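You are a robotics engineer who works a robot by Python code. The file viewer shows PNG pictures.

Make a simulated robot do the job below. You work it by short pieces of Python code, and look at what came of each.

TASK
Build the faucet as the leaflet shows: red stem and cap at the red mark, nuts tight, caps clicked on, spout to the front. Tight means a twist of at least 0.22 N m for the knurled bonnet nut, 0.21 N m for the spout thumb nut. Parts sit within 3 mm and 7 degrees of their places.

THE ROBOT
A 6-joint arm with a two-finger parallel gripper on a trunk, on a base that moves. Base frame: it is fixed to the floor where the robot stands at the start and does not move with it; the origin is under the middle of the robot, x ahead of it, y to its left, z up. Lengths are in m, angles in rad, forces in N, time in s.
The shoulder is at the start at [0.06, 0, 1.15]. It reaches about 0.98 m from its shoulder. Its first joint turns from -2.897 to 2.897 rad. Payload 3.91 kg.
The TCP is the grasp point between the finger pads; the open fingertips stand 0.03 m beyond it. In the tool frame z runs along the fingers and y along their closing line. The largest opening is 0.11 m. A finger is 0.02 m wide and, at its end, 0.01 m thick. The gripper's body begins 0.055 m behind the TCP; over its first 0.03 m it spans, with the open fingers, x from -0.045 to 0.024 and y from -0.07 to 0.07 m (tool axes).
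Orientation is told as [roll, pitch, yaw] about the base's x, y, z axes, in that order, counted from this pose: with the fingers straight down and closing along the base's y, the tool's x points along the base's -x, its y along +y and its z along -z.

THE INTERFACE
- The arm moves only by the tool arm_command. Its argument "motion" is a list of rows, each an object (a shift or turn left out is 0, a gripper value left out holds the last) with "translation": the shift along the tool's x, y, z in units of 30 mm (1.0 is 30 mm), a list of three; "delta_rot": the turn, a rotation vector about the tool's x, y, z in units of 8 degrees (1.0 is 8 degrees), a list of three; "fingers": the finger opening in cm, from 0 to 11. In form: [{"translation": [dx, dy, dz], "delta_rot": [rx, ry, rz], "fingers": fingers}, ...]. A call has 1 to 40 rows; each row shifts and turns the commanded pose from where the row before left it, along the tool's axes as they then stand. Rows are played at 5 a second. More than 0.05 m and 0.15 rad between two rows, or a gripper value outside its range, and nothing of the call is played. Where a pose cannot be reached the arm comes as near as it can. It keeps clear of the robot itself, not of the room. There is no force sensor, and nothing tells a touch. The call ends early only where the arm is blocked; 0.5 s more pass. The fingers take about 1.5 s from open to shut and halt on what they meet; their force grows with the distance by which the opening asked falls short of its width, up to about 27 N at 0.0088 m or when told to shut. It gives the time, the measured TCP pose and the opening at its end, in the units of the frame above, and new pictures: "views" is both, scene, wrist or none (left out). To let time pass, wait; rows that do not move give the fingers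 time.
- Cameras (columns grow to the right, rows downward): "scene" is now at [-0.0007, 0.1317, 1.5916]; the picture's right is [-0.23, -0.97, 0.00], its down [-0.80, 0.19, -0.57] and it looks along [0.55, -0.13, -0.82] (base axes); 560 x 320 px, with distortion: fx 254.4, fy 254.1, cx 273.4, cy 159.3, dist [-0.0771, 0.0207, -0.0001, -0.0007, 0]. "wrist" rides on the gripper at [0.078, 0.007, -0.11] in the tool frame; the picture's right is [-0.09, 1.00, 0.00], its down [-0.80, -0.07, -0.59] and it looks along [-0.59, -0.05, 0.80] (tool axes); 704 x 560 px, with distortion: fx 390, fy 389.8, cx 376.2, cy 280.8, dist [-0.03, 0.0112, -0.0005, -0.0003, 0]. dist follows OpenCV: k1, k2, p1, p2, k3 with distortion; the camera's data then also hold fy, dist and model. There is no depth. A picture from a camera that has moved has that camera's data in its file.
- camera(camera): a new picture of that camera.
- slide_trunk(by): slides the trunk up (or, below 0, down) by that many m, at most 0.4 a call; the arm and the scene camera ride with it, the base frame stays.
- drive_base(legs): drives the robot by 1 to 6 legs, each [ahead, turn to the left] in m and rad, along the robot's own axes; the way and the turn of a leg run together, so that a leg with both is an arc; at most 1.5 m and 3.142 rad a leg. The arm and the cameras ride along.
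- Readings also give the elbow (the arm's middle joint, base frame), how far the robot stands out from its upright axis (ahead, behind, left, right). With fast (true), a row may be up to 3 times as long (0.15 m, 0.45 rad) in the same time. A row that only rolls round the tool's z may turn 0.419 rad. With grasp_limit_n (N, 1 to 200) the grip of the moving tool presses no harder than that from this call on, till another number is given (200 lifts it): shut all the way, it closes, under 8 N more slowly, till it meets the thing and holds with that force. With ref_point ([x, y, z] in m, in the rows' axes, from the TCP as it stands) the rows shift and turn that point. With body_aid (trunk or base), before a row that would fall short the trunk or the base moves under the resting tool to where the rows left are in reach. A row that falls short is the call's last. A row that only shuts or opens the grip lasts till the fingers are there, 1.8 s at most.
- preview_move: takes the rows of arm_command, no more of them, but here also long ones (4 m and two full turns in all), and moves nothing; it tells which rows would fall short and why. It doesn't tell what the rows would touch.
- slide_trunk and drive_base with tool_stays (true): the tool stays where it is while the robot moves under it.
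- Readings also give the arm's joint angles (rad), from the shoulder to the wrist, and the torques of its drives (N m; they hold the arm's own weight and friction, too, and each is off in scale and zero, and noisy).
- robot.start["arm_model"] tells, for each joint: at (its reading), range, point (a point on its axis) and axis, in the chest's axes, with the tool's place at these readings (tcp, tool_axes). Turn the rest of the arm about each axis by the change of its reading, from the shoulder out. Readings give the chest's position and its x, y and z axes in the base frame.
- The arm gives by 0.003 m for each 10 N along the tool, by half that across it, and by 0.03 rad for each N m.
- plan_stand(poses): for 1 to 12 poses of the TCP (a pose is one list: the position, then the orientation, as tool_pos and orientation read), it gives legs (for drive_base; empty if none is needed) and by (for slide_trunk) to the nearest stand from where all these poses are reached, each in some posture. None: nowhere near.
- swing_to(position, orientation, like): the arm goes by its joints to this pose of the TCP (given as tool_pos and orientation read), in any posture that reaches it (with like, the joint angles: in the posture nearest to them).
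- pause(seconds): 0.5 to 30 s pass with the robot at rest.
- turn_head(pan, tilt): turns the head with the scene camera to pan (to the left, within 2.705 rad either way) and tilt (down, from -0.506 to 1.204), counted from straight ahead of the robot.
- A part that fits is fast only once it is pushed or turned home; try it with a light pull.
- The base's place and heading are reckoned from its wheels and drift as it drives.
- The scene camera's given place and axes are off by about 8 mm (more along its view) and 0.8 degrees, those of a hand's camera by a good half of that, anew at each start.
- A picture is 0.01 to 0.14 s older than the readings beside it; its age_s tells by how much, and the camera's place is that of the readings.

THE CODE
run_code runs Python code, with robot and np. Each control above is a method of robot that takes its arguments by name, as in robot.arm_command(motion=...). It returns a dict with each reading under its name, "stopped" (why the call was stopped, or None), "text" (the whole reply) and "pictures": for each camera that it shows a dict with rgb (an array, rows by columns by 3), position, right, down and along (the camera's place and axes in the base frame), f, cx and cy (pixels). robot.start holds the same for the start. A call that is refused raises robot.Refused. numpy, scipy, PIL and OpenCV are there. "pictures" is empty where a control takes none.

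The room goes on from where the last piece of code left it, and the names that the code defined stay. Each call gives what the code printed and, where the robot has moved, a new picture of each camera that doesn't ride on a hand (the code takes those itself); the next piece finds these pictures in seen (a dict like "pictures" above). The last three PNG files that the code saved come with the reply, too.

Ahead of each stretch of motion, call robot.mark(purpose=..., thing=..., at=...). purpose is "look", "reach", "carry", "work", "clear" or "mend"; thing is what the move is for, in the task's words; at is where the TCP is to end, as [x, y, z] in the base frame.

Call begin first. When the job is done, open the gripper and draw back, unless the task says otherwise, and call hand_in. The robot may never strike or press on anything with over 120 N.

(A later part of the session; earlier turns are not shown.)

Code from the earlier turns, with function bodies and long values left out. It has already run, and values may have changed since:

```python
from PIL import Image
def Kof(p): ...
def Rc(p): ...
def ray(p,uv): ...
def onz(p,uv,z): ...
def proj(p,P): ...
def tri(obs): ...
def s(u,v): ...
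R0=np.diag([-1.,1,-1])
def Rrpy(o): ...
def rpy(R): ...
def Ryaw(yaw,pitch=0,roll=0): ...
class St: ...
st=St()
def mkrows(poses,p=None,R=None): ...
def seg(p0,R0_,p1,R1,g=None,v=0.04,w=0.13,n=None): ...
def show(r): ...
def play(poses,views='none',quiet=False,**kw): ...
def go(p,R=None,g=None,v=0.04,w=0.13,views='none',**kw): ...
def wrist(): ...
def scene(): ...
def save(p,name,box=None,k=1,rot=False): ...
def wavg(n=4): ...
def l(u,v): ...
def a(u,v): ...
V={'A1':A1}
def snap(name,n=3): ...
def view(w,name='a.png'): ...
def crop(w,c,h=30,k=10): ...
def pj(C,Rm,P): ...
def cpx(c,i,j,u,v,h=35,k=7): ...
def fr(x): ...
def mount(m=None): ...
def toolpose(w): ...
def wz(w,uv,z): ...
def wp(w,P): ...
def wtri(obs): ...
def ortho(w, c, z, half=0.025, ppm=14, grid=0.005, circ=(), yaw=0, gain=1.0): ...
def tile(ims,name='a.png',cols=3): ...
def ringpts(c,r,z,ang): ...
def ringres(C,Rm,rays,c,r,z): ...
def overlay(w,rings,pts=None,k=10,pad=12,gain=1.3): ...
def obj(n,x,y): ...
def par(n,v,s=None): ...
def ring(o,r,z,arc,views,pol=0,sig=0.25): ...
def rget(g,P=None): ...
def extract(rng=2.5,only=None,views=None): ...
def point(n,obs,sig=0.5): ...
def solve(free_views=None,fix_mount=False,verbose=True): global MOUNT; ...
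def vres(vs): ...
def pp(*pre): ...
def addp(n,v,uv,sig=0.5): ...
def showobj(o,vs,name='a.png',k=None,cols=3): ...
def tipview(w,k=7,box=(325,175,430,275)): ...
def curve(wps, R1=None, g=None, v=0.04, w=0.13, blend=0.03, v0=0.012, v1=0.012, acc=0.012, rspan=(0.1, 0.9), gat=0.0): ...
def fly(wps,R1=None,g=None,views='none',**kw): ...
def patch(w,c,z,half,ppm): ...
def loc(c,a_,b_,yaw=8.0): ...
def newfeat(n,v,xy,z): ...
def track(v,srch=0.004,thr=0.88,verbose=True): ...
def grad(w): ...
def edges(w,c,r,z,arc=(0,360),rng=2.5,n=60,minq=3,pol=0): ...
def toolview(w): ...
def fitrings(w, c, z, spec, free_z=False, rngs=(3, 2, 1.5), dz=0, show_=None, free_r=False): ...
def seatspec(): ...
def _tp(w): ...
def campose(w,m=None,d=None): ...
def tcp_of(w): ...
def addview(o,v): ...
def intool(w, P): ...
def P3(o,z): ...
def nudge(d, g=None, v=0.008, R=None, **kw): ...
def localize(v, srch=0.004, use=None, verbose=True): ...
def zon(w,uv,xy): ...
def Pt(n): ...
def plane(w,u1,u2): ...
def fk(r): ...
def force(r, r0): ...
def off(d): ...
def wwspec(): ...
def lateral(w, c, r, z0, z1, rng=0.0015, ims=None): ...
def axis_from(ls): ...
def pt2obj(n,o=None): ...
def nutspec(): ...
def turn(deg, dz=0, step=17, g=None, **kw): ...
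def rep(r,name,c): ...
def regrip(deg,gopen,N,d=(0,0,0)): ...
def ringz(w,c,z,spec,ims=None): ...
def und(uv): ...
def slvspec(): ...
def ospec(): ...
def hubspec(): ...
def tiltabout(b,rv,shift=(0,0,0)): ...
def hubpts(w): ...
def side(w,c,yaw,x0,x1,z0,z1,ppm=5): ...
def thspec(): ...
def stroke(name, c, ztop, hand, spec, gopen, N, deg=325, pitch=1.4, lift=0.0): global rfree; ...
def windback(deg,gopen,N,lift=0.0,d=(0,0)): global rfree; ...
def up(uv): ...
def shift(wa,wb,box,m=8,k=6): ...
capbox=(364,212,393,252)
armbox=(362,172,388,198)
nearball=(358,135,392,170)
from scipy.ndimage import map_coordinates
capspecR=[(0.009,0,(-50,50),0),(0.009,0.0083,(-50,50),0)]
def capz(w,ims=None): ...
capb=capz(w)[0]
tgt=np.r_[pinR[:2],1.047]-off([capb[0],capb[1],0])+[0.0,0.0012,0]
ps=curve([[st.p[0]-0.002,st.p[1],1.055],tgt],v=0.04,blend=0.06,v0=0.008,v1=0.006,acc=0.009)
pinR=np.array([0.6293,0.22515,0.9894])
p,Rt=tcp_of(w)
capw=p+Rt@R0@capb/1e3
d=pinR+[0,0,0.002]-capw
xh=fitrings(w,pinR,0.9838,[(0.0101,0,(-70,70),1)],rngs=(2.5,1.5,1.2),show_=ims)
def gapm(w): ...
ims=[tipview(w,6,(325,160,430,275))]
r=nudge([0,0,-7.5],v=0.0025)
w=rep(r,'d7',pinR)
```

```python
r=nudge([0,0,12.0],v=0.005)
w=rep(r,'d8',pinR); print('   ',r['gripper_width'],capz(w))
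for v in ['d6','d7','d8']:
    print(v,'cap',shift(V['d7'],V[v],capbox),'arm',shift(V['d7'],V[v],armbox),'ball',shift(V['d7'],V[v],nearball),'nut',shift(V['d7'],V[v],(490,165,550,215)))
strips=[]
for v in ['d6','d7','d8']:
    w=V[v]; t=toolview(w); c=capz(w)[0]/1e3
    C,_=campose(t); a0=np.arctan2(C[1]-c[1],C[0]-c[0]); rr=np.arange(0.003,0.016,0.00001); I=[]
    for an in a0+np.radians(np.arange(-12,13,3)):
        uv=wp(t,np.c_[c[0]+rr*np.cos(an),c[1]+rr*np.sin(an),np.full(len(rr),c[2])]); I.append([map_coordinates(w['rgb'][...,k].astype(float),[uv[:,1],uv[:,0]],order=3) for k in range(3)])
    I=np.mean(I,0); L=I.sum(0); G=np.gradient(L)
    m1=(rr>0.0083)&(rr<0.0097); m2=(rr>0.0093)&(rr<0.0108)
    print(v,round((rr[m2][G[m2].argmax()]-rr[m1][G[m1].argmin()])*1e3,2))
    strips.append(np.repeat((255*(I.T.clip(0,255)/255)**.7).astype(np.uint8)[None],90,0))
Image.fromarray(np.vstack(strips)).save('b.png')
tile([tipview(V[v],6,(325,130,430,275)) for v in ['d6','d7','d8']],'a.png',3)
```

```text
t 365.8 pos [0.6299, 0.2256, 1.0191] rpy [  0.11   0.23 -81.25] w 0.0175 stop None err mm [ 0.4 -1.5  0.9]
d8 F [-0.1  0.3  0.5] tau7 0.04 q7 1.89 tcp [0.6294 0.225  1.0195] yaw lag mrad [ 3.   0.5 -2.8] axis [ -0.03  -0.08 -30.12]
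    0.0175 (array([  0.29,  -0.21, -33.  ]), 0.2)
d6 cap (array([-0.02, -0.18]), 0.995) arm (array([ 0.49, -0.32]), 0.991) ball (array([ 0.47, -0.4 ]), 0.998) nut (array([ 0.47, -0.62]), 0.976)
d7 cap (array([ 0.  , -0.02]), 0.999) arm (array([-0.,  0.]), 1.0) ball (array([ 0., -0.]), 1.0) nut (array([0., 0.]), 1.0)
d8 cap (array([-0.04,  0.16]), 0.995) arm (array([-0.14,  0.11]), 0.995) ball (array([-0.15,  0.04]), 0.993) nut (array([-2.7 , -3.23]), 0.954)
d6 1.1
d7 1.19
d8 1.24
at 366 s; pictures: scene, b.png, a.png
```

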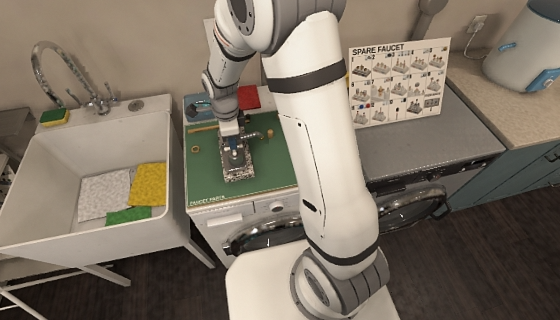

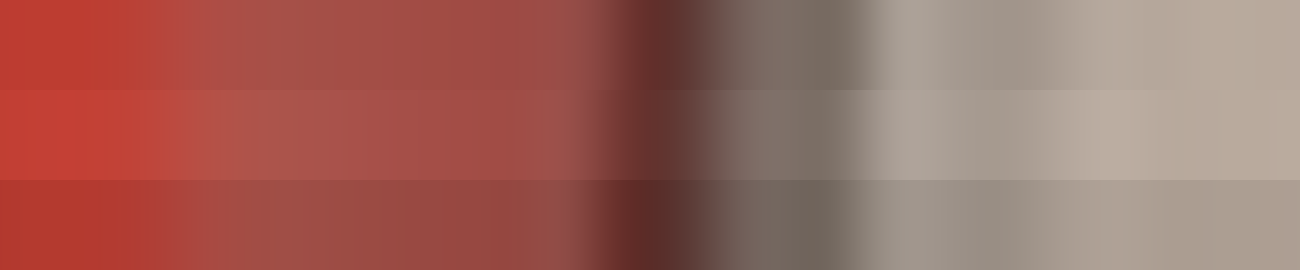

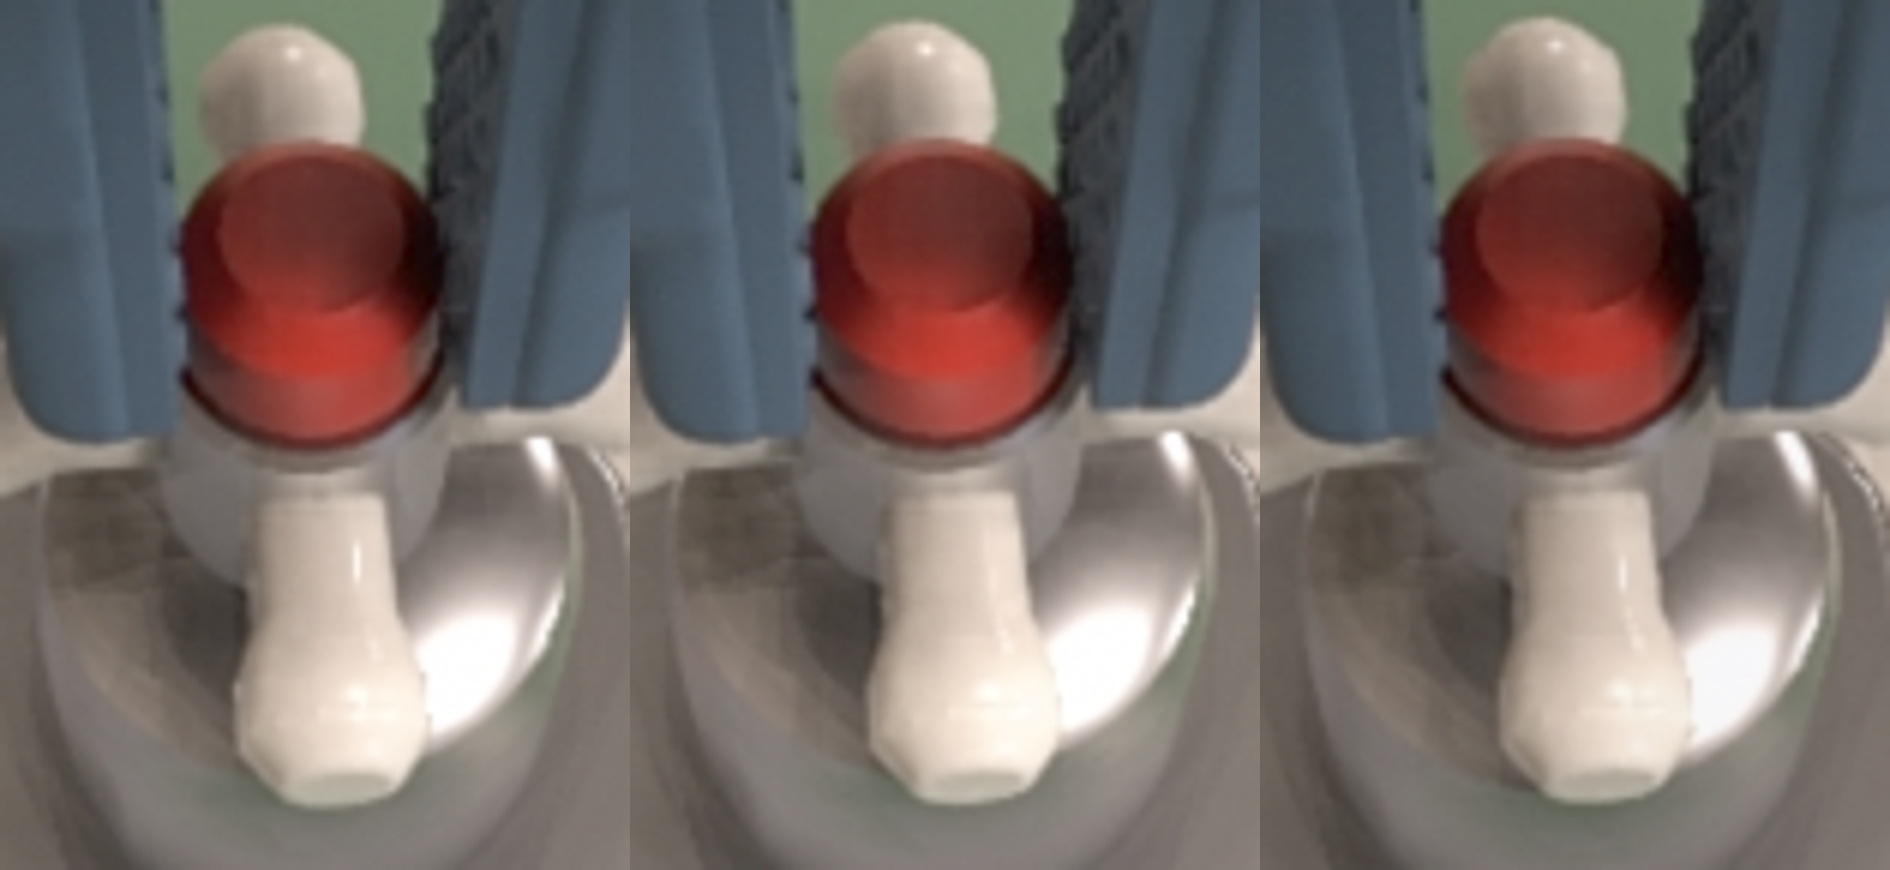

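```python
r=nudge([0,0,-7.0],v=0.004)
w=rep(r,'d9',pinR); print('nut',shift(V['d7'],w,(490,165,550,215)),'arm',shift(V['d7'],w,armbox))
assert tcp_of(w)[0][2]<1.0165
robot.mark(purpose='clear',thing='red cap',at=[0.6293,0.2251,1.045])
play([(st.p+[0,0,0.0025],st.R,None)],quiet=True)
play([(st.p,st.R,2.8)],grasp_limit_n=15,quiet=True)
rt=Pt('rodtop')
robot.mark(purpose='reach',thing='lift rod',at=[rt[0],rt[1],0.974])
tgt=np.array([rt[0],rt[1]+0.0018,1.012])
ps=curve([[st.p[0],st.p[1],1.06],[tgt[0],tgt[1],1.045],tgt],None,None,v=0.04,blend=0.03,v0=0.01,v1=0.008,acc=0.01)
for p_,R_,g_ in ps: print(p_.round(4))
r=play(ps); rfree=r
w=snap('e1',3); localize('e1'); print(intool(w,rt),intool(w,Pt('rodh')))
view(w,'a.png')
tile([overlay(w,[(rt,0.0032,0.966),(rt,0.0032,0.8838),(rt,0.010,0.8838)],k=9,pad=14)],'b.png')
```

```text
t 366.4 pos [0.6286, 0.2253, 1.0146] rpy [  0.23   0.23 -81.25] w 0.0175 stop None err mm [-0.9 -1.8  3.4]
d9 F [ 0.8  0.6 -8.4] tau7 0.04 q7 1.89 tcp [0.6293 0.225  1.0155] yaw lag mrad [ 3.7 -2.3 -1.6] axis [ -0.06  -0.05 -26.08]
nut (array([-0.43,  0.06]), 0.984) arm (array([-0.24,  0.22]), 0.994)
[0.6295 0.2271 1.0274]
[0.6319 0.2254 1.0489]
[0.6542 0.2095 1.0584]
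[0.6839 0.1883 1.0565]
[0.7137 0.1671 1.0545]
[0.7436 0.1458 1.0526]
[0.7734 0.1245 1.0506]
[0.8033 0.1033 1.0487]
[0.8321 0.0827 1.0468]
[0.8541 0.067  1.0406]
[0.8594 0.0632 1.0232]
[0.8594 0.0632 1.012 ]
t 370.4 pos [0.8584, 0.0617, 1.0131] rpy [  0.     0.23 -81.25] w 0.0279 stop None err mm [-1.  -1.5  1.1]
e1 patches 0 rms None | e1 fit-cam [-0.5  0.1  0.3] [ 0.9 -0.2  0.9] fit-read [ 0.5 -0.1 -0.3] fit-cmd [-0.5 -1.6  0.8] [ 3.1  0.8 -1.7]
[  0.42   0.52 -46.83] [   0.8     0.34 -129.06]
at 370 s; pictures: scene, a.png, b.png
```

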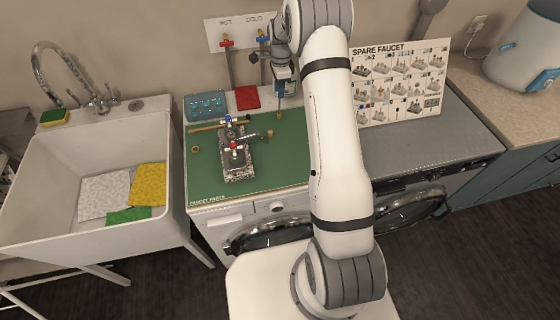

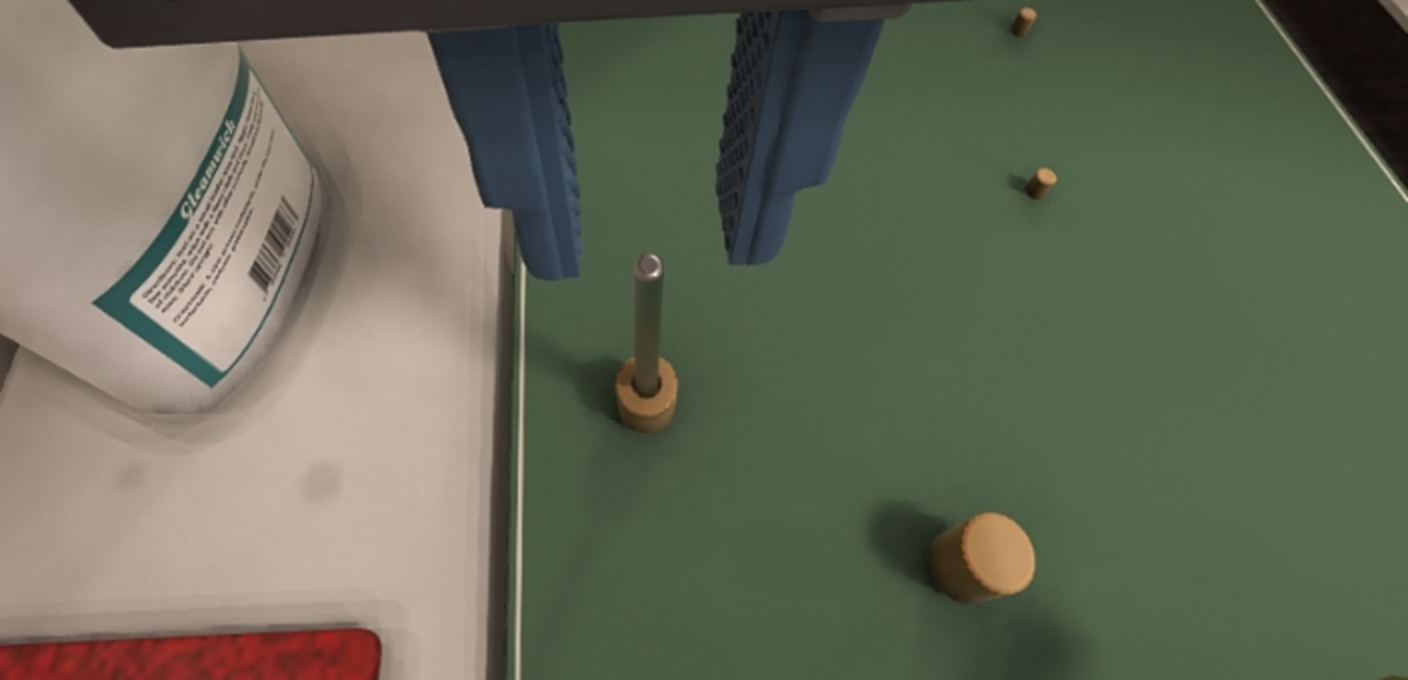

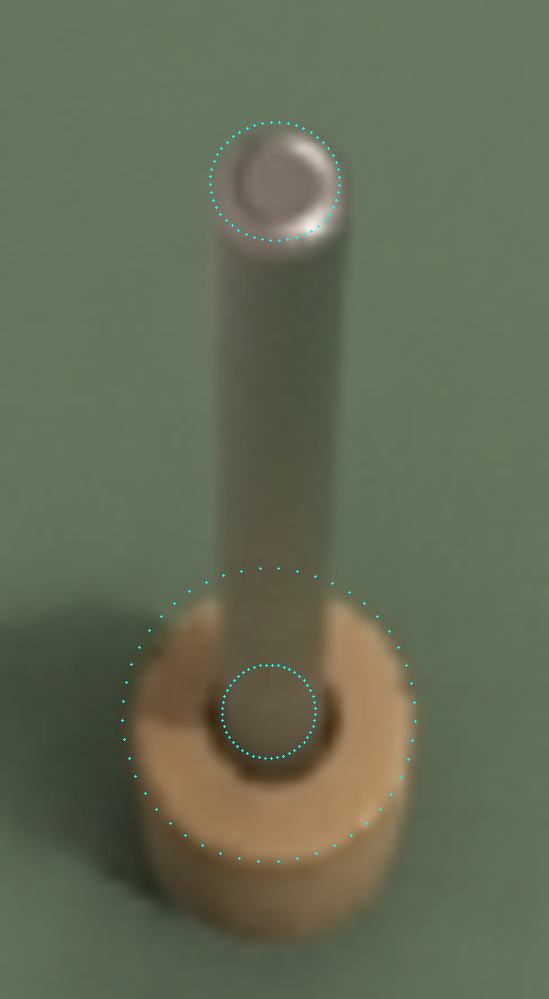

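```python
w=V['e1']; ims=[]
xt=fitrings(w,rt-[0.0003,0,0],0.966,[(0.0021,0,(0,360),0)],free_r=True,show_=ims,rngs=(1.5,1.2,1)); print('top',xt)
xh=fitrings(w,rt-[0.0003,0,0],0.8838,[(0.0046,0,(-120,120),1)],free_r=True,show_=ims,rngs=(1.5,1.2,1)); print('hole',xh)
xf=fitrings(w,rt-[0.0003,0,0],0.862,[(0.0098,0,(-70,70),0)],free_r=True,show_=ims,rngs=(2,1.2,1)); print('foot',xf)
tile(ims,'a.png')
# views in which the whole rod is seen
cand=[]
for v,w_ in V.items():
    if 'd' not in w_: continue
    uv=wp(w_,np.array([rt,Pt('rodh')])); C,Rm=campose(w_)
    if (uv[:,0]>10).all() and (uv[:,0]<694).all() and (uv[:,1]>10).all() and (uv[:,1]<320).all() and (Rm.T@(rt-C))[2]>0.05:
        cand.append(v); print(v,uv.round(0).tolist(),'dist',round(np.linalg.norm(rt-C),3),'dir',round(np.degrees(np.arctan2(rt[1]-C[1],rt[0]-C[0]))))
```

```text
top (array([0.8586, 0.0611, 0.966 , 0.0001]), 0.29, 67)
hole (array([0.8591, 0.0616, 0.8838, 0.0001]), 0.11, 48)
foot (array([ 0.8593,  0.062 ,  0.862 , -0.0007]), 0.2, 25)
D6 [[79.0, 293.0], [147.0, 225.0]] dist 0.287 dir -49
H1 [[380.0, 252.0], [380.0, 134.0]] dist 0.082 dir -95
S1 [[302.0, 236.0], [342.0, 121.0]] dist 0.076 dir 29
e1 [[380.0, 207.0], [380.0, 149.0]] dist 0.176 dir -87
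at 370 s; pictures: a.png
```

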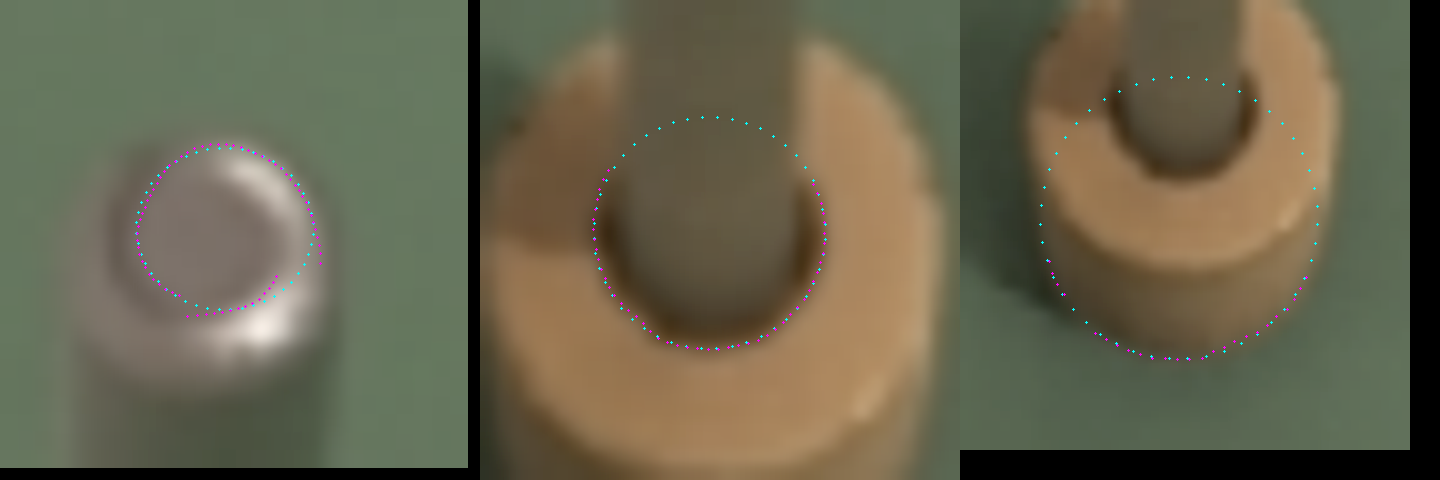

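```python
ims=[]
for z0,z1 in [(0.89,0.90),(0.92,0.93),(0.95,0.96)]:
    ls=[lateral(V[v],[0.8592,0.0613],0.0035,z0,z1,rng=0.0012,ims=ims) for v in ['H1','S1','e1','D6']]
    print(z0,[(round(l[2]*1e3,2),round(l[3]*1e3,2)) for l in ls],axis_from(ls[:2]),axis_from(ls[1:3]))
tile(ims,'a.png',4)
```

```text
0.89 [(np.float64(3.5), np.float64(0.2)), (np.float64(3.47), np.float64(-0.18)), (np.float64(3.55), np.float64(-0.05)), (np.float64(3.27), np.float64(0.12))] [0.8594 0.0612] [0.8592 0.0611]
0.92 [(np.float64(3.47), np.float64(0.22)), (np.float64(3.42), np.float64(-0.18)), (np.float64(3.37), np.float64(-0.08)), (np.float64(3.92), np.float64(0.72))] [0.8594 0.0612] [0.8591 0.0611]
0.95 [(np.float64(3.47), np.float64(0.27)), (np.float64(3.47), np.float64(-0.08)), (np.float64(3.32), np.float64(-0.18)), (np.float64(3.42), np.float64(0.07))] [0.8595 0.0614] [0.859  0.0611]
at 370 s; pictures: a.png
```

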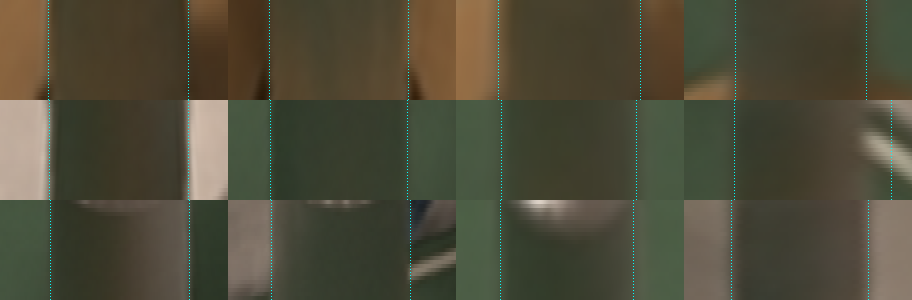

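```python
rodw=np.array([0.8590,0.0613,0.966]); d=intool(V['e1'],rodw); print(d)
r=fly([st.p+off([d[0],d[1],d[2]+8])],g=1.8,v=0.018,v0=0.008,v1=0.004,acc=0.005)
w=snap('e2',3); localize('e2',verbose=False); ims=[]
def rodtool(w,ims=None,c=(0.0003,0),zs=(-0.014,-0.04,-0.075)):
    t=toolview(w); return [round(l[1]*1e3*np.sign(l[0][1]),2) for l in [lateral(t,c,0.0035,z-0.004,z+0.004,rng=0.0015,ims=ims) for z in zs]]
xh=fitrings(w,rodw,0.8838,[(0.0047,0,(-120,120),1)],show_=ims,rngs=(2,1.2,1)); print('hole',xh,intool(w,xh[0]),intool(w,rodw)); print(rodtool(w))
ims.append(tipview(w,5,(325,130,430,300))); tile(ims,'a.png')
```

```text
[  0.46   0.08 -46.82]
t 371.5 pos [0.8589, 0.0612, 0.974] rpy [ -0.11   0.29 -81.36] w 0.0178 stop None err mm [-0.7 -1.6  0.8]
hole (array([0.8599, 0.0614, 0.8838]), 0.16, 48) [ -0.26   0.37 -90.06] [-0.61 -0.65 -7.86]
[np.float64(0.03), np.float64(0.15), np.float64(0.25)]
at 372 s; pictures: scene, a.png
```

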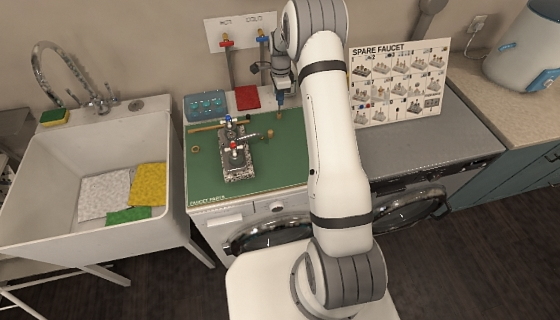

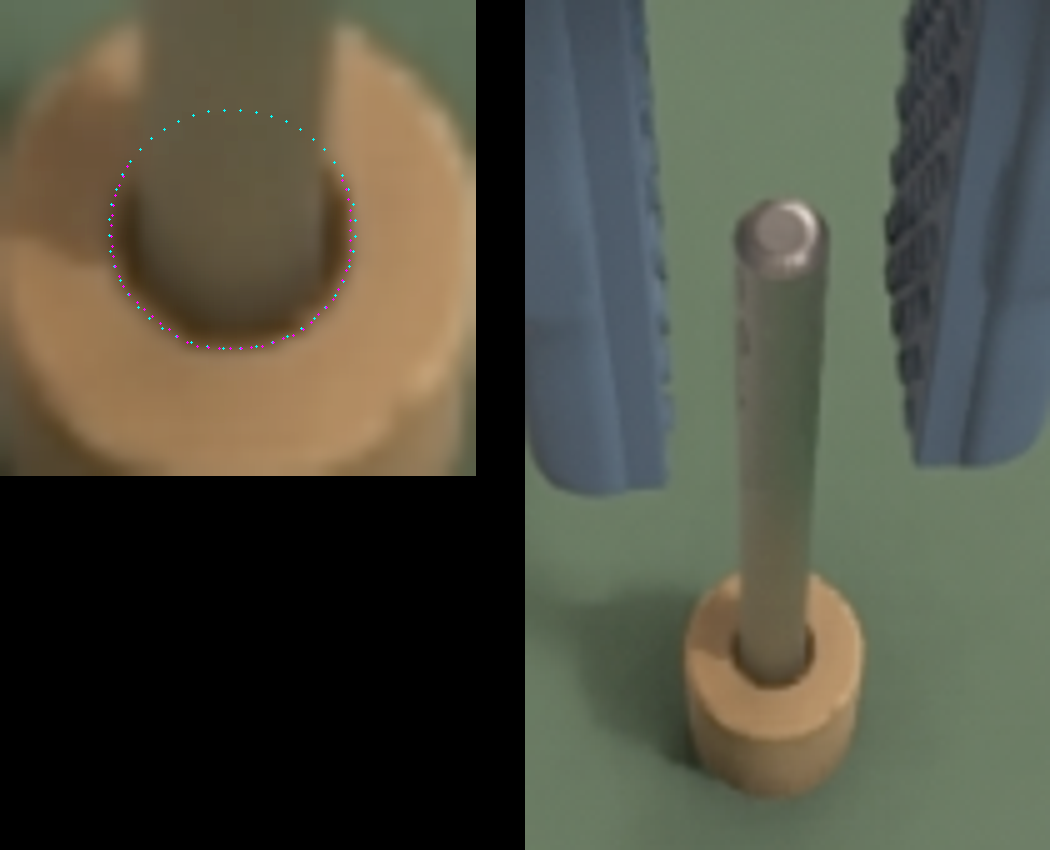

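```python
r=play([(st.p,st.R,0)],grasp_limit_n=16)
w=snap('e3',3); print(rodtool(w))
topbox=(366,243,390,264); lowbox=(370,160,390,182)
print('top',shift(V['e2'],w,(370,245,386,262),m=4),'exit',shift(V['e2'],w,(375,161,386,172),m=3),'holder',shift(V['e2'],w,(360,138,400,160),m=4))
tile([tipview(V['e2'],5,(325,130,430,300)),tipview(w,5,(325,130,430,300))],'a.png')
```

```text
t 372.9 pos [0.8586, 0.0612, 0.9739] rpy [  0.06   0.11 -81.3 ] w 0.0057 stop None err mm [-1.  -1.6  0.7]
[np.float64(-0.67), np.float64(-0.7), np.float64(-0.05)]
top (array([-4., -2.]), 0.36) exit (array([-0.14, -0.14]), 0.992) holder (array([ 0.07, -0.17]), 0.997)
at 373 s; pictures: scene, a.png
```

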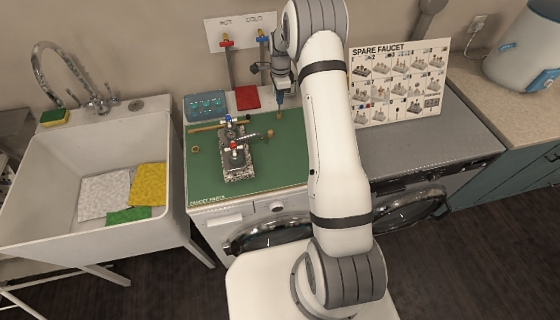

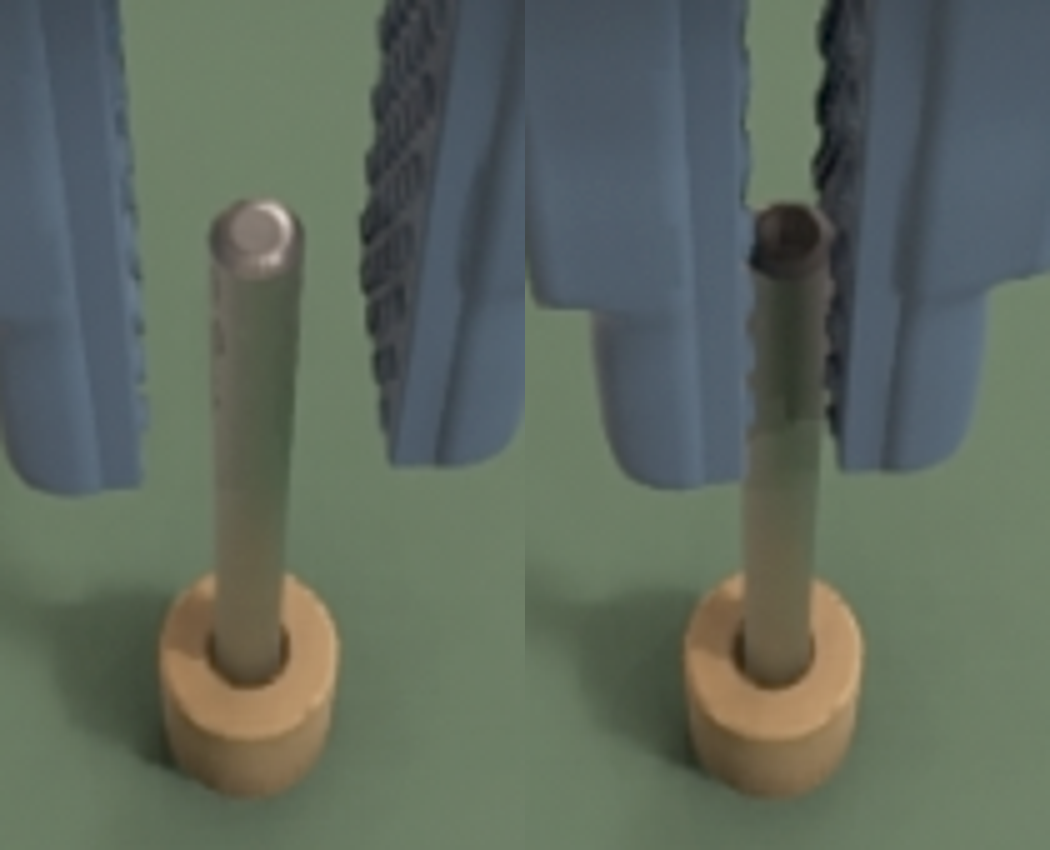

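```python
sock=np.array([0.6826,0.2673,0.9305])
robot.mark(purpose='carry',thing='lift rod',at=[0.6826,0.2673,1.02])
tgt=np.array([sock[0],sock[1]+0.0016,1.057])
ps=seg(st.p,st.R,st.p+[0,0,0.006],st.R,n=1)
p0=st.p.copy(); st.p=ps[-1][0].copy()
ps+=curve([[st.p[0],st.p[1],1.135],[tgt[0],tgt[1],1.135],tgt],v=0.04,blend=0.04,v0=0.01,v1=0.006,acc=0.008); st.p=p0
for p_,R_,g_ in ps: print(p_.round(4))
r=play(ps); rfree=r
w=snap('e4',4); localize('e4'); print(rodtool(w,zs=(-0.04,-0.07,-0.10)),intool(w,sock))
view(w,'a.png'); tile([tipview(V['e3'],6,(335,120,420,280)),tipview(w,6,(335,120,420,280)),tipview(w,15,(360,125,400,175))],'b.png')
```

```text
[0.8596 0.0628 0.9792]
[0.8596 0.0628 0.9925]
[0.8596 0.0628 1.013 ]
[0.8596 0.0628 1.0406]
[0.8596 0.0628 1.0754]
[0.8578 0.0648 1.1129]
[0.8393 0.0864 1.1344]
[0.8147 0.1151 1.135 ]
[0.79   0.1438 1.135 ]
[0.7654 0.1725 1.135 ]
[0.7408 0.2012 1.135 ]
[0.7161 0.2299 1.135 ]
[0.6928 0.257  1.1295]
[0.683  0.2684 1.1046]
[0.6826 0.2689 1.0816]
[0.6826 0.2689 1.0657]
[0.6826 0.2689 1.057 ]
t 376.8 pos [0.6815, 0.2677, 1.0587] rpy [ -0.17   0.17 -81.3 ] w 0.0057 stop None err mm [-1.1 -1.2  1.7]
e4 patches 7 rms 0.65 | e4 fit-cam [-0.7 -1.7  0.9] [-0.8 -0.1  0.6] fit-read [ 1.3  0.3 -0.4] fit-cmd [ 0.2 -0.9  1.3] [ 1.9  2.7 -2.2]
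[np.float64(-0.7), np.float64(-0.3), np.float64(-0.22)] [   0.99   -0.03 -127.83]
at 377 s; pictures: scene, a.png, b.png
```

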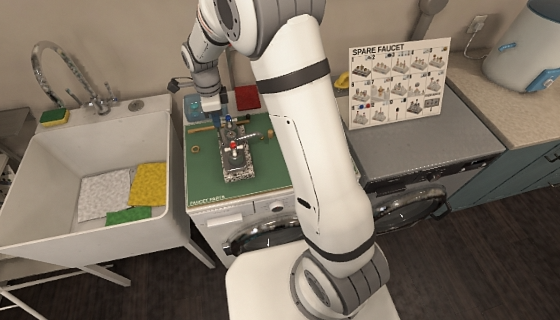

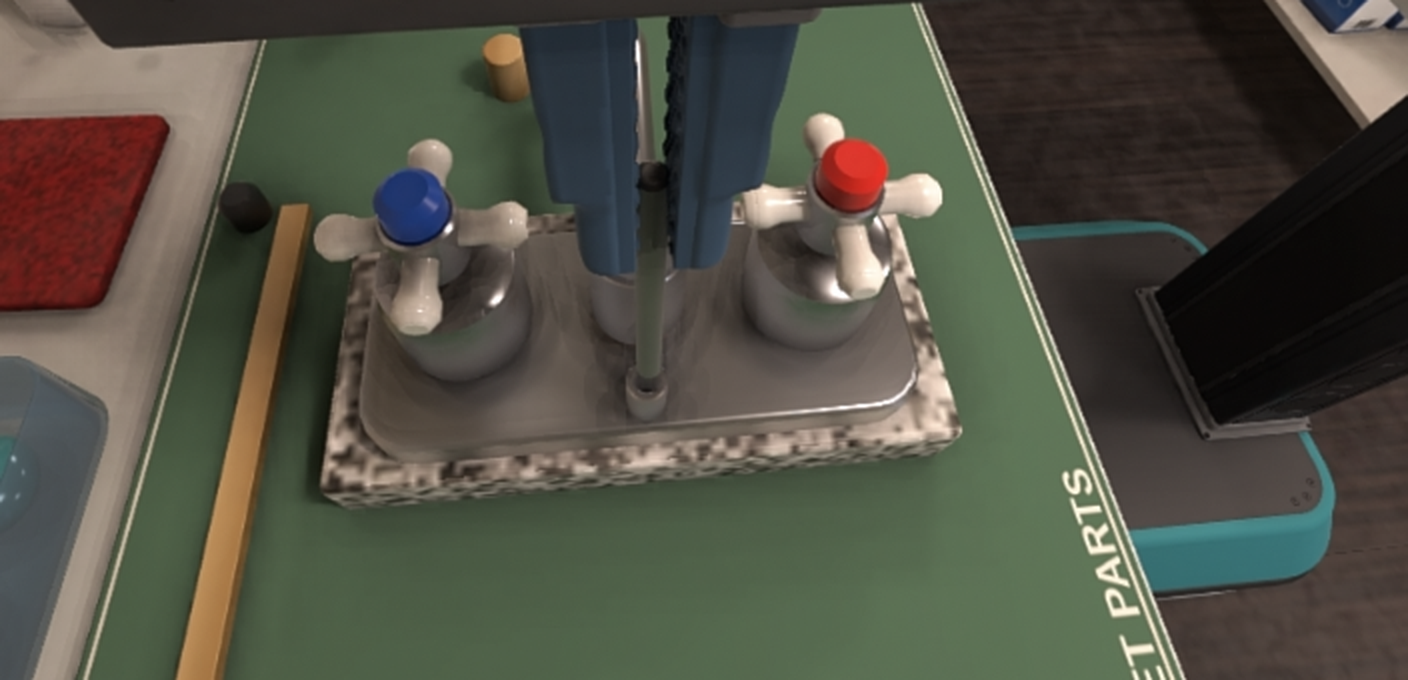

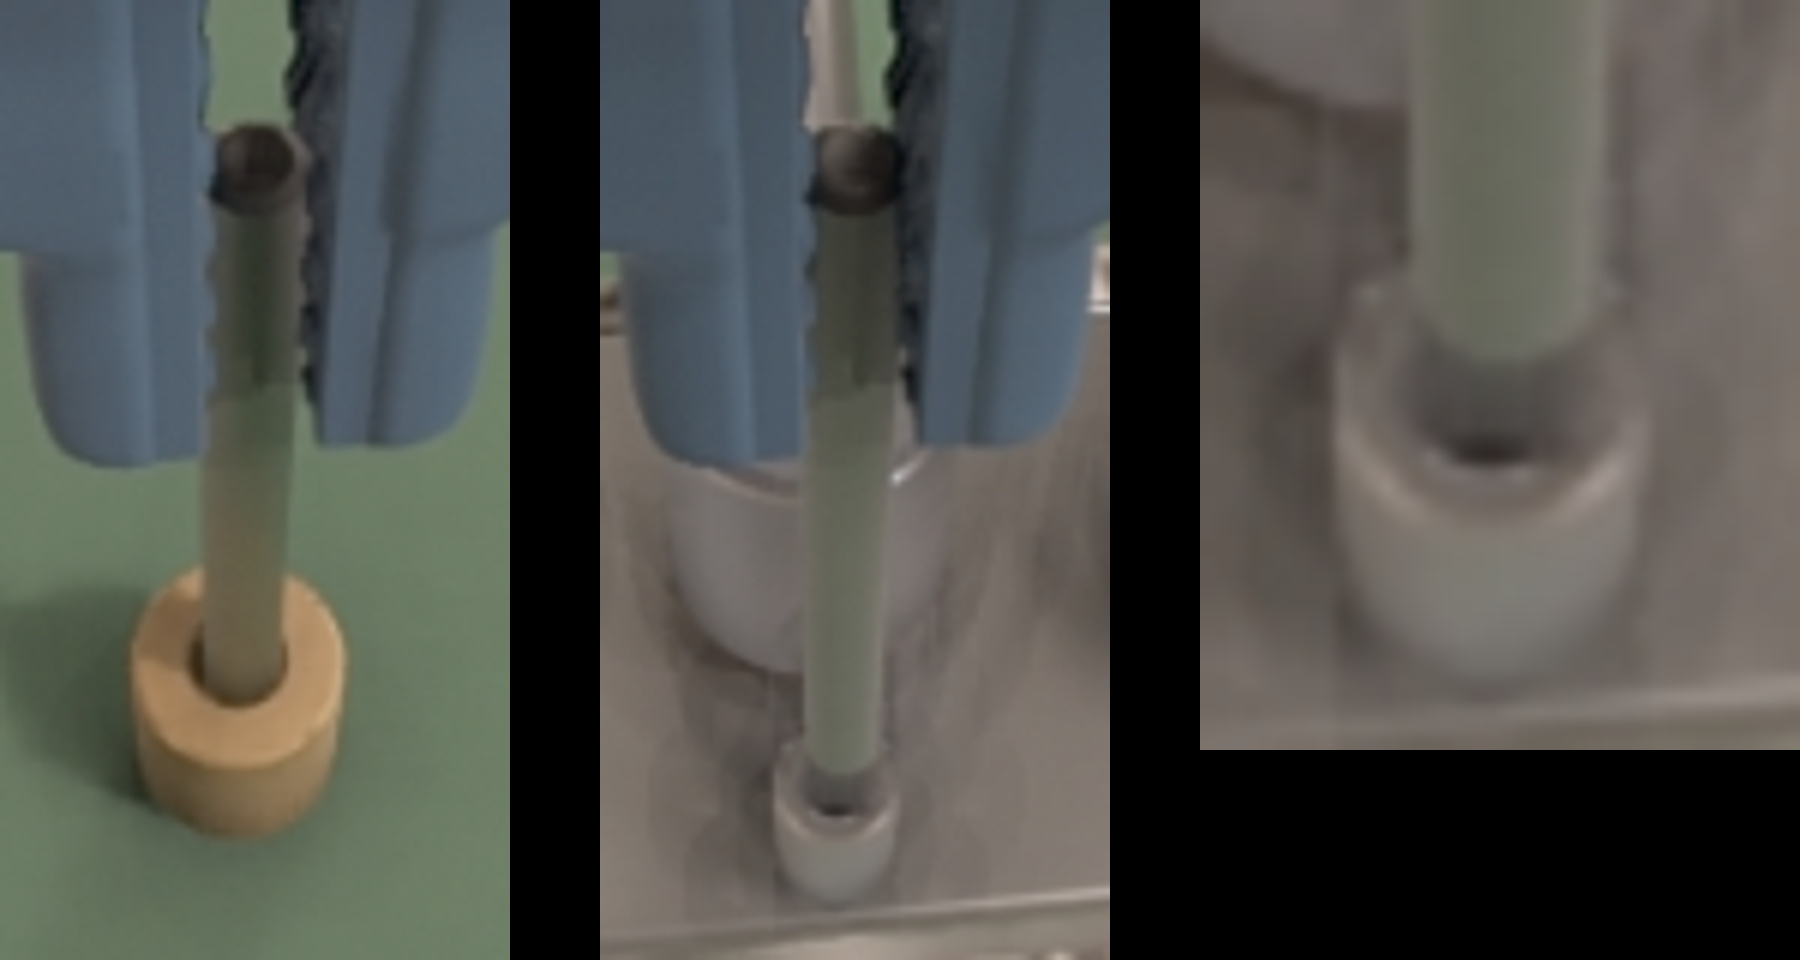

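```python
w=V['e4']; t=toolview(w); ims=[]
for z in (-0.109,-0.111,-0.113):
    x=fitrings(t,[0.0,-0.0002],z,[(0.0035,0,(-80,80),0)],rngs=(2.5,1.5,1.2),show_=ims if z==-0.111 else None); print(x[0]*1e3,x[1:])
for v in ['c4','c5','c8','d4','d5','d8','e4']:
    o=[]
    for z in (0.9295,0.9315):
        x=fitrings(V[v],sock,z,[(0.0042,0,(0,360) if v!='e4' else (-90,90),1)],free_r=v!='e4',rngs=(2,1.5,1.2),show_=ims if v in('d4','e4') and z>0.93 else None); o.append(((x[0]*1e3).round(2).tolist(),x[1]))
    print(v,o)
tile(ims,'a.png')
```

```text
[  -1.3092   -0.1861 -109.    ] (0.17, 32)
[  -0.6662   -0.2521 -111.    ] (0.18, 32)
[  -0.023   -0.318 -113.   ] (0.19, 32)
c4 [([682.33, 267.13, 929.5, 0.01], 0.24), ([682.86, 267.58, 931.5, -0.03], 0.24)]
c5 [([682.2, 267.12, 929.5, 0.09], 0.33), ([682.81, 267.64, 931.5, 0.05], 0.33)]
c8 [([682.33, 267.26, 929.5, -0.03], 0.31), ([682.95, 267.79, 931.5, -0.07], 0.31)]
d4 [([683.1, 267.3, 929.5, -0.12], 0.35), ([682.6, 267.59, 931.5, -0.15], 0.35)]
d5 [([683.05, 267.1, 929.5, -0.1], 0.44), ([682.5, 267.43, 931.5, -0.14], 0.44)]
d8 [([683.05, 267.13, 929.5, -0.08], 0.37), ([682.48, 267.46, 931.5, -0.12], 0.37)]
e4 [([682.66, 266.69, 929.5], 0.26), ([682.63, 267.29, 931.5], 0.29)]
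at 377 s; pictures: a.png
```

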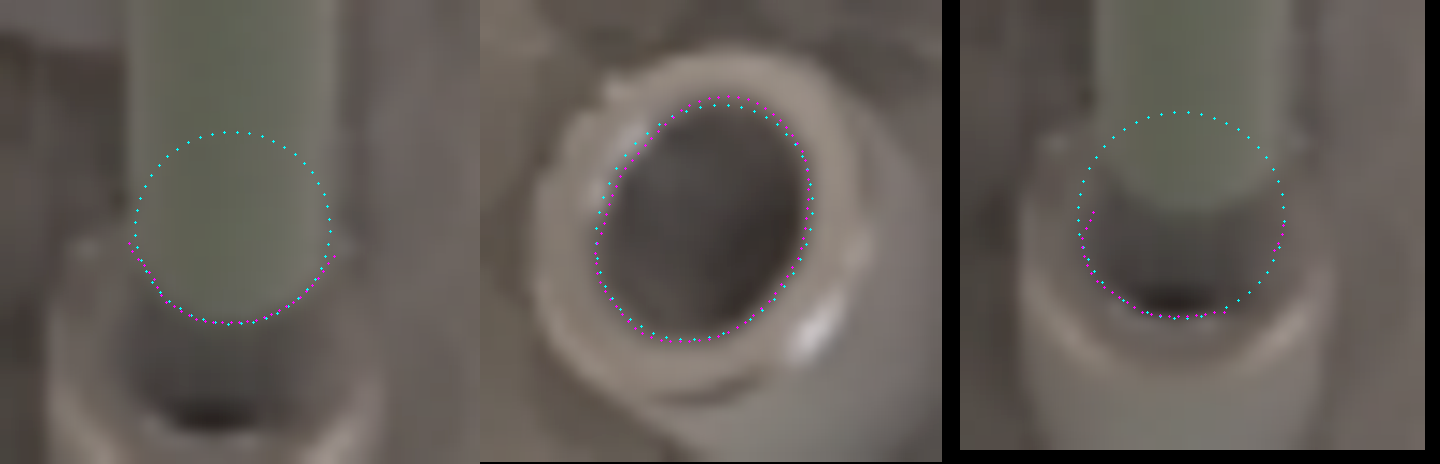

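```python
sock=np.array([0.68268,0.2673,0.931]); rodb=np.array([-0.55,-0.25,-112.0])
w=V['e4']; p,Rt=tcp_of(w); d=sock+[0,0,0.0025]-(p+Rt@R0@rodb/1e3); print(d*1e3)
r=fly([st.p+d],v=0.008,v0=0.005,v1=0.003,acc=0.003); rfree=r
w=rep(r,'e5',sock); ims=[]; t=toolview(w)
x=fitrings(t,[-0.0006,-0.0002],-0.111,[(0.0035,0,(-80,80),0)],rngs=(1.5,1.2),show_=ims); print(x[0]*1e3,x[1:],rodtool(w,zs=(-0.04,-0.07,-0.10)))
ims.append(overlay(w,[(sock,0.0041,0.931),(sock,0.0067,0.930)],k=15,pad=8))
ims.append(tipview(w,15,(360,125,400,175))); tile(ims,'a.png')
```

```text
[  0.4897  -1.4632 -12.8293]
t 377.6 pos [0.6828, 0.2653, 1.0458] rpy [ -0.06   0.17 -81.3 ] w 0.0057 stop None err mm [-0.3 -2.1  1.6]
e5 F [0. 0. 0.] tau7 0.08 q7 1.911 tcp [0.683  0.2657 1.0457] yaw lag mrad [ 3.   1.8 -2. ] axis [  -1.23    0.12 -114.66]
[  -0.6399   -0.2154 -111.    ] (0.18, 32) [np.float64(-0.72), np.float64(-0.07), np.float64(-0.25)]
at 378 s; pictures: scene, a.png
```

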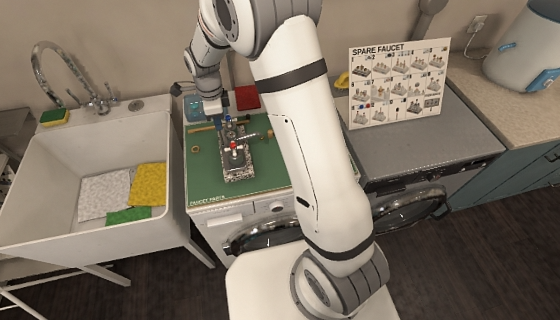

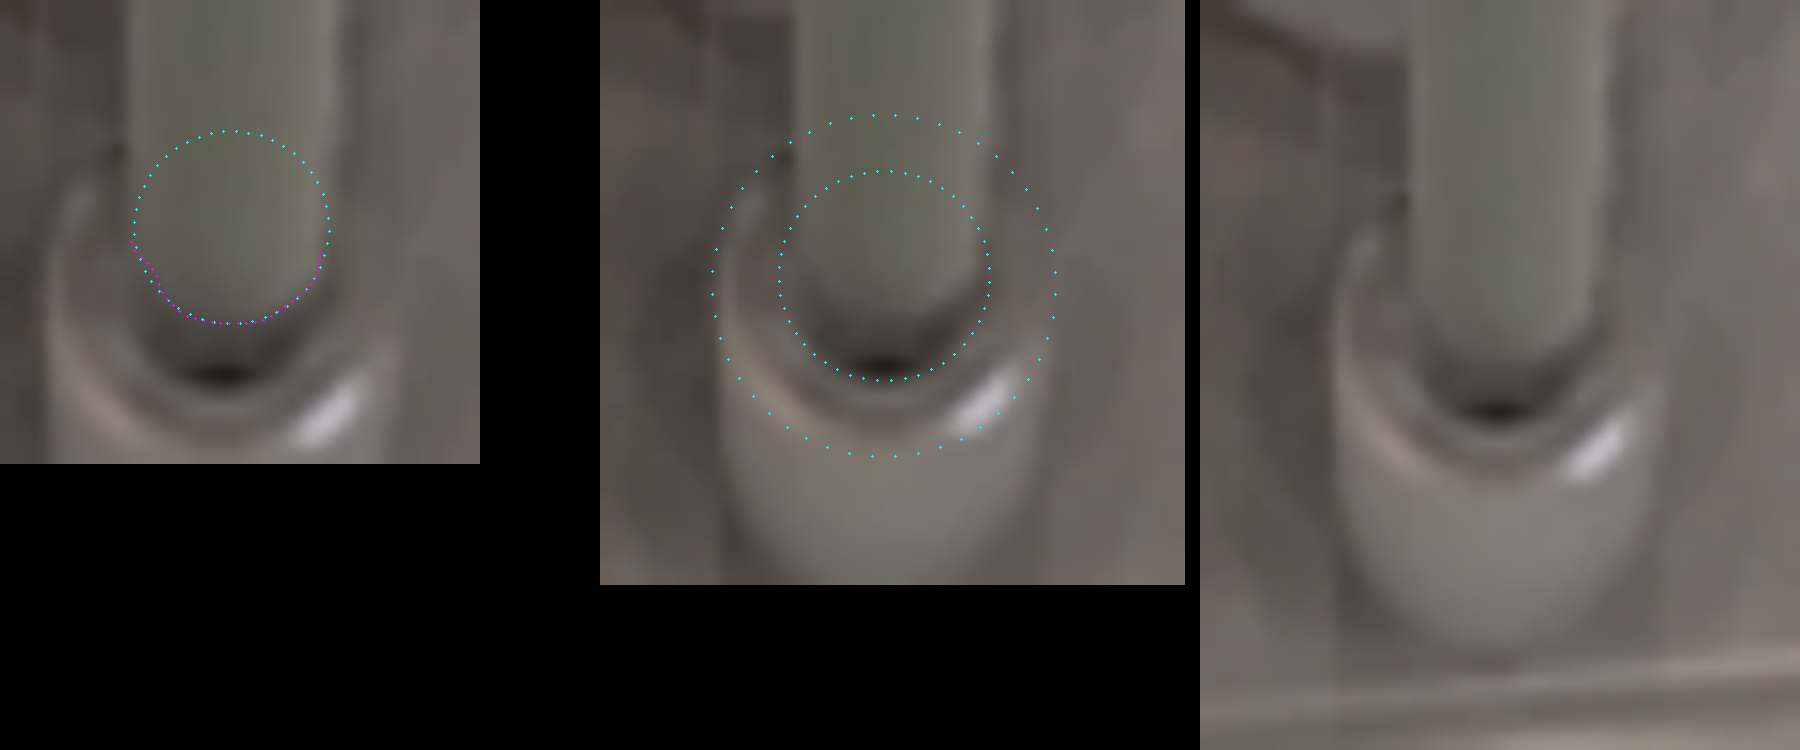

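```python
r=play([(st.p+off([-0.6,0.3,z]),st.R,None) for z in (-0.7,-3,-6,-9)])
w=rep(r,'e6',sock); print(rodtool(w,zs=(-0.04,-0.07,-0.09)),shift(V['e5'],w,(368,200,386,262),m=4))
tile([tipview(w,15,(360,125,400,175)),tipview(w,5,(335,120,420,280))],'a.png')
```

```text
t 378.7 pos [0.6823, 0.2665, 1.0362] rpy [ -0.17   0.17 -81.3 ] w 0.0057 stop None err mm [-1.  -1.6  1. ]
e6 F [-0.1 -0.2  0.8] tau7 0.03 q7 1.913 tcp [0.6834 0.2668 1.0363] yaw lag mrad [ 1.7  2.4 -2.3] axis [  -0.4    -0.43 -105.3 ]
[np.float64(-0.72), np.float64(-0.05), np.float64(-0.22)] (array([-0.01, -0.  ]), 0.978)
at 379 s; pictures: scene, a.png
```

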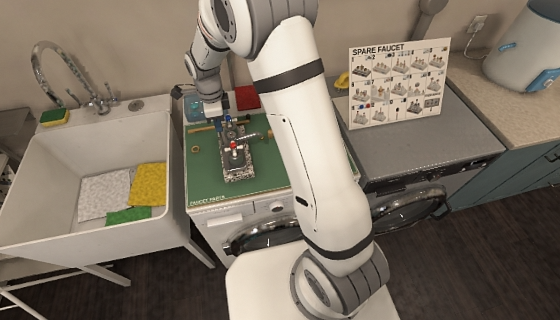

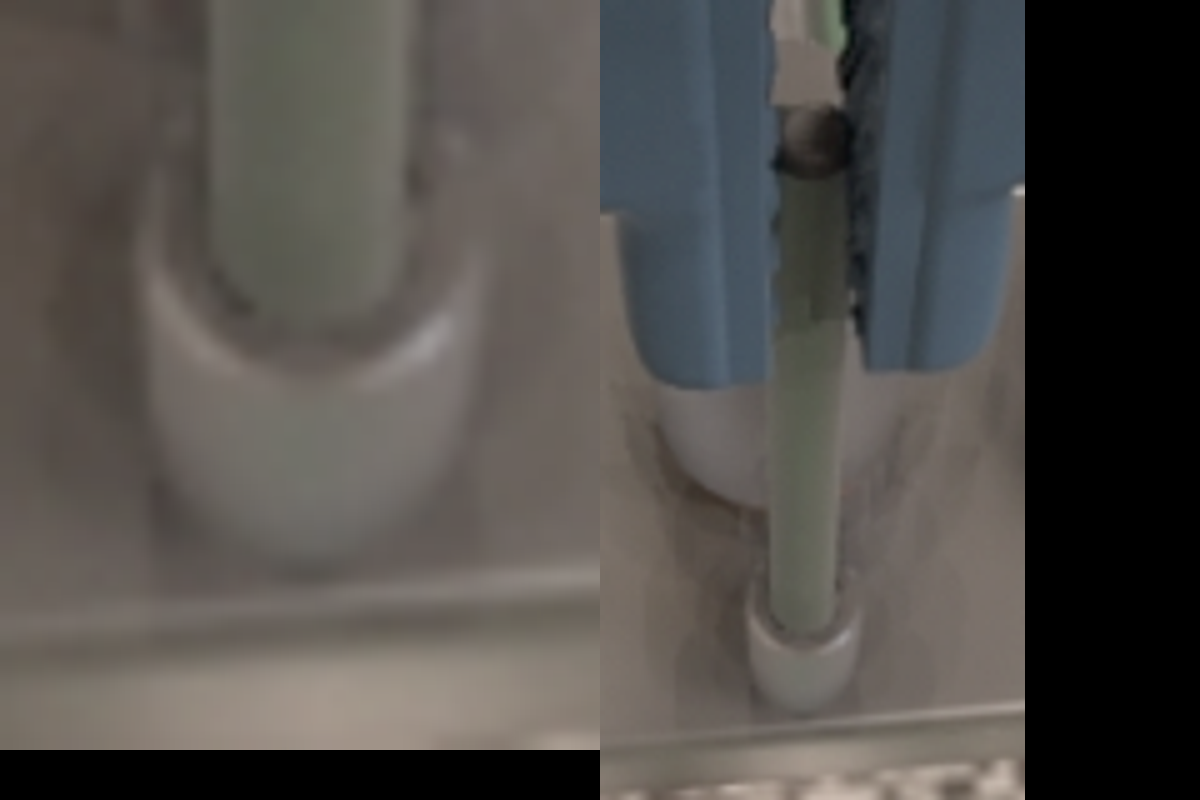

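```python
for i,dz in enumerate((-16,-5,-5,-5)):
    r=nudge([0,0,dz],v=0.004,quiet=True)
    w=rep(r,'e7%d'%i,sock); sh=shift(V['e5'],w,(368,200,386,262),m=6); print('   rod end z',round(tcp_of(w)[0][2]-0.112,4),'cmd',st.p[2].round(4),sh)
    if force(r,rfree)[0][2]<-4 or abs(sh[0][1])>0.8: break
view(w,'a.png')
```

```text
e70 F [ 0.3 -0.3 -1.6] tau7 0.12 q7 1.911 tcp [0.6837 0.2666 1.0216] yaw lag mrad [ 2.8  2.9 -2.2] axis [ -0.58  -0.67 -90.58]
   rod end z 0.9096 cmd 1.0192 (array([-0.01, -0.16]), 0.953)
e71 F [  0.5   0.6 -12. ] tau7 0.09 q7 1.908 tcp [0.6835 0.2661 1.0215] yaw lag mrad [ 6.6  0.6 -2.1] axis [ -0.67  -0.68 -90.49]
   rod end z 0.9095 cmd 1.0142 (array([-0.03, -0.09]), 0.951)
at 380 s; pictures: scene, a.png
```

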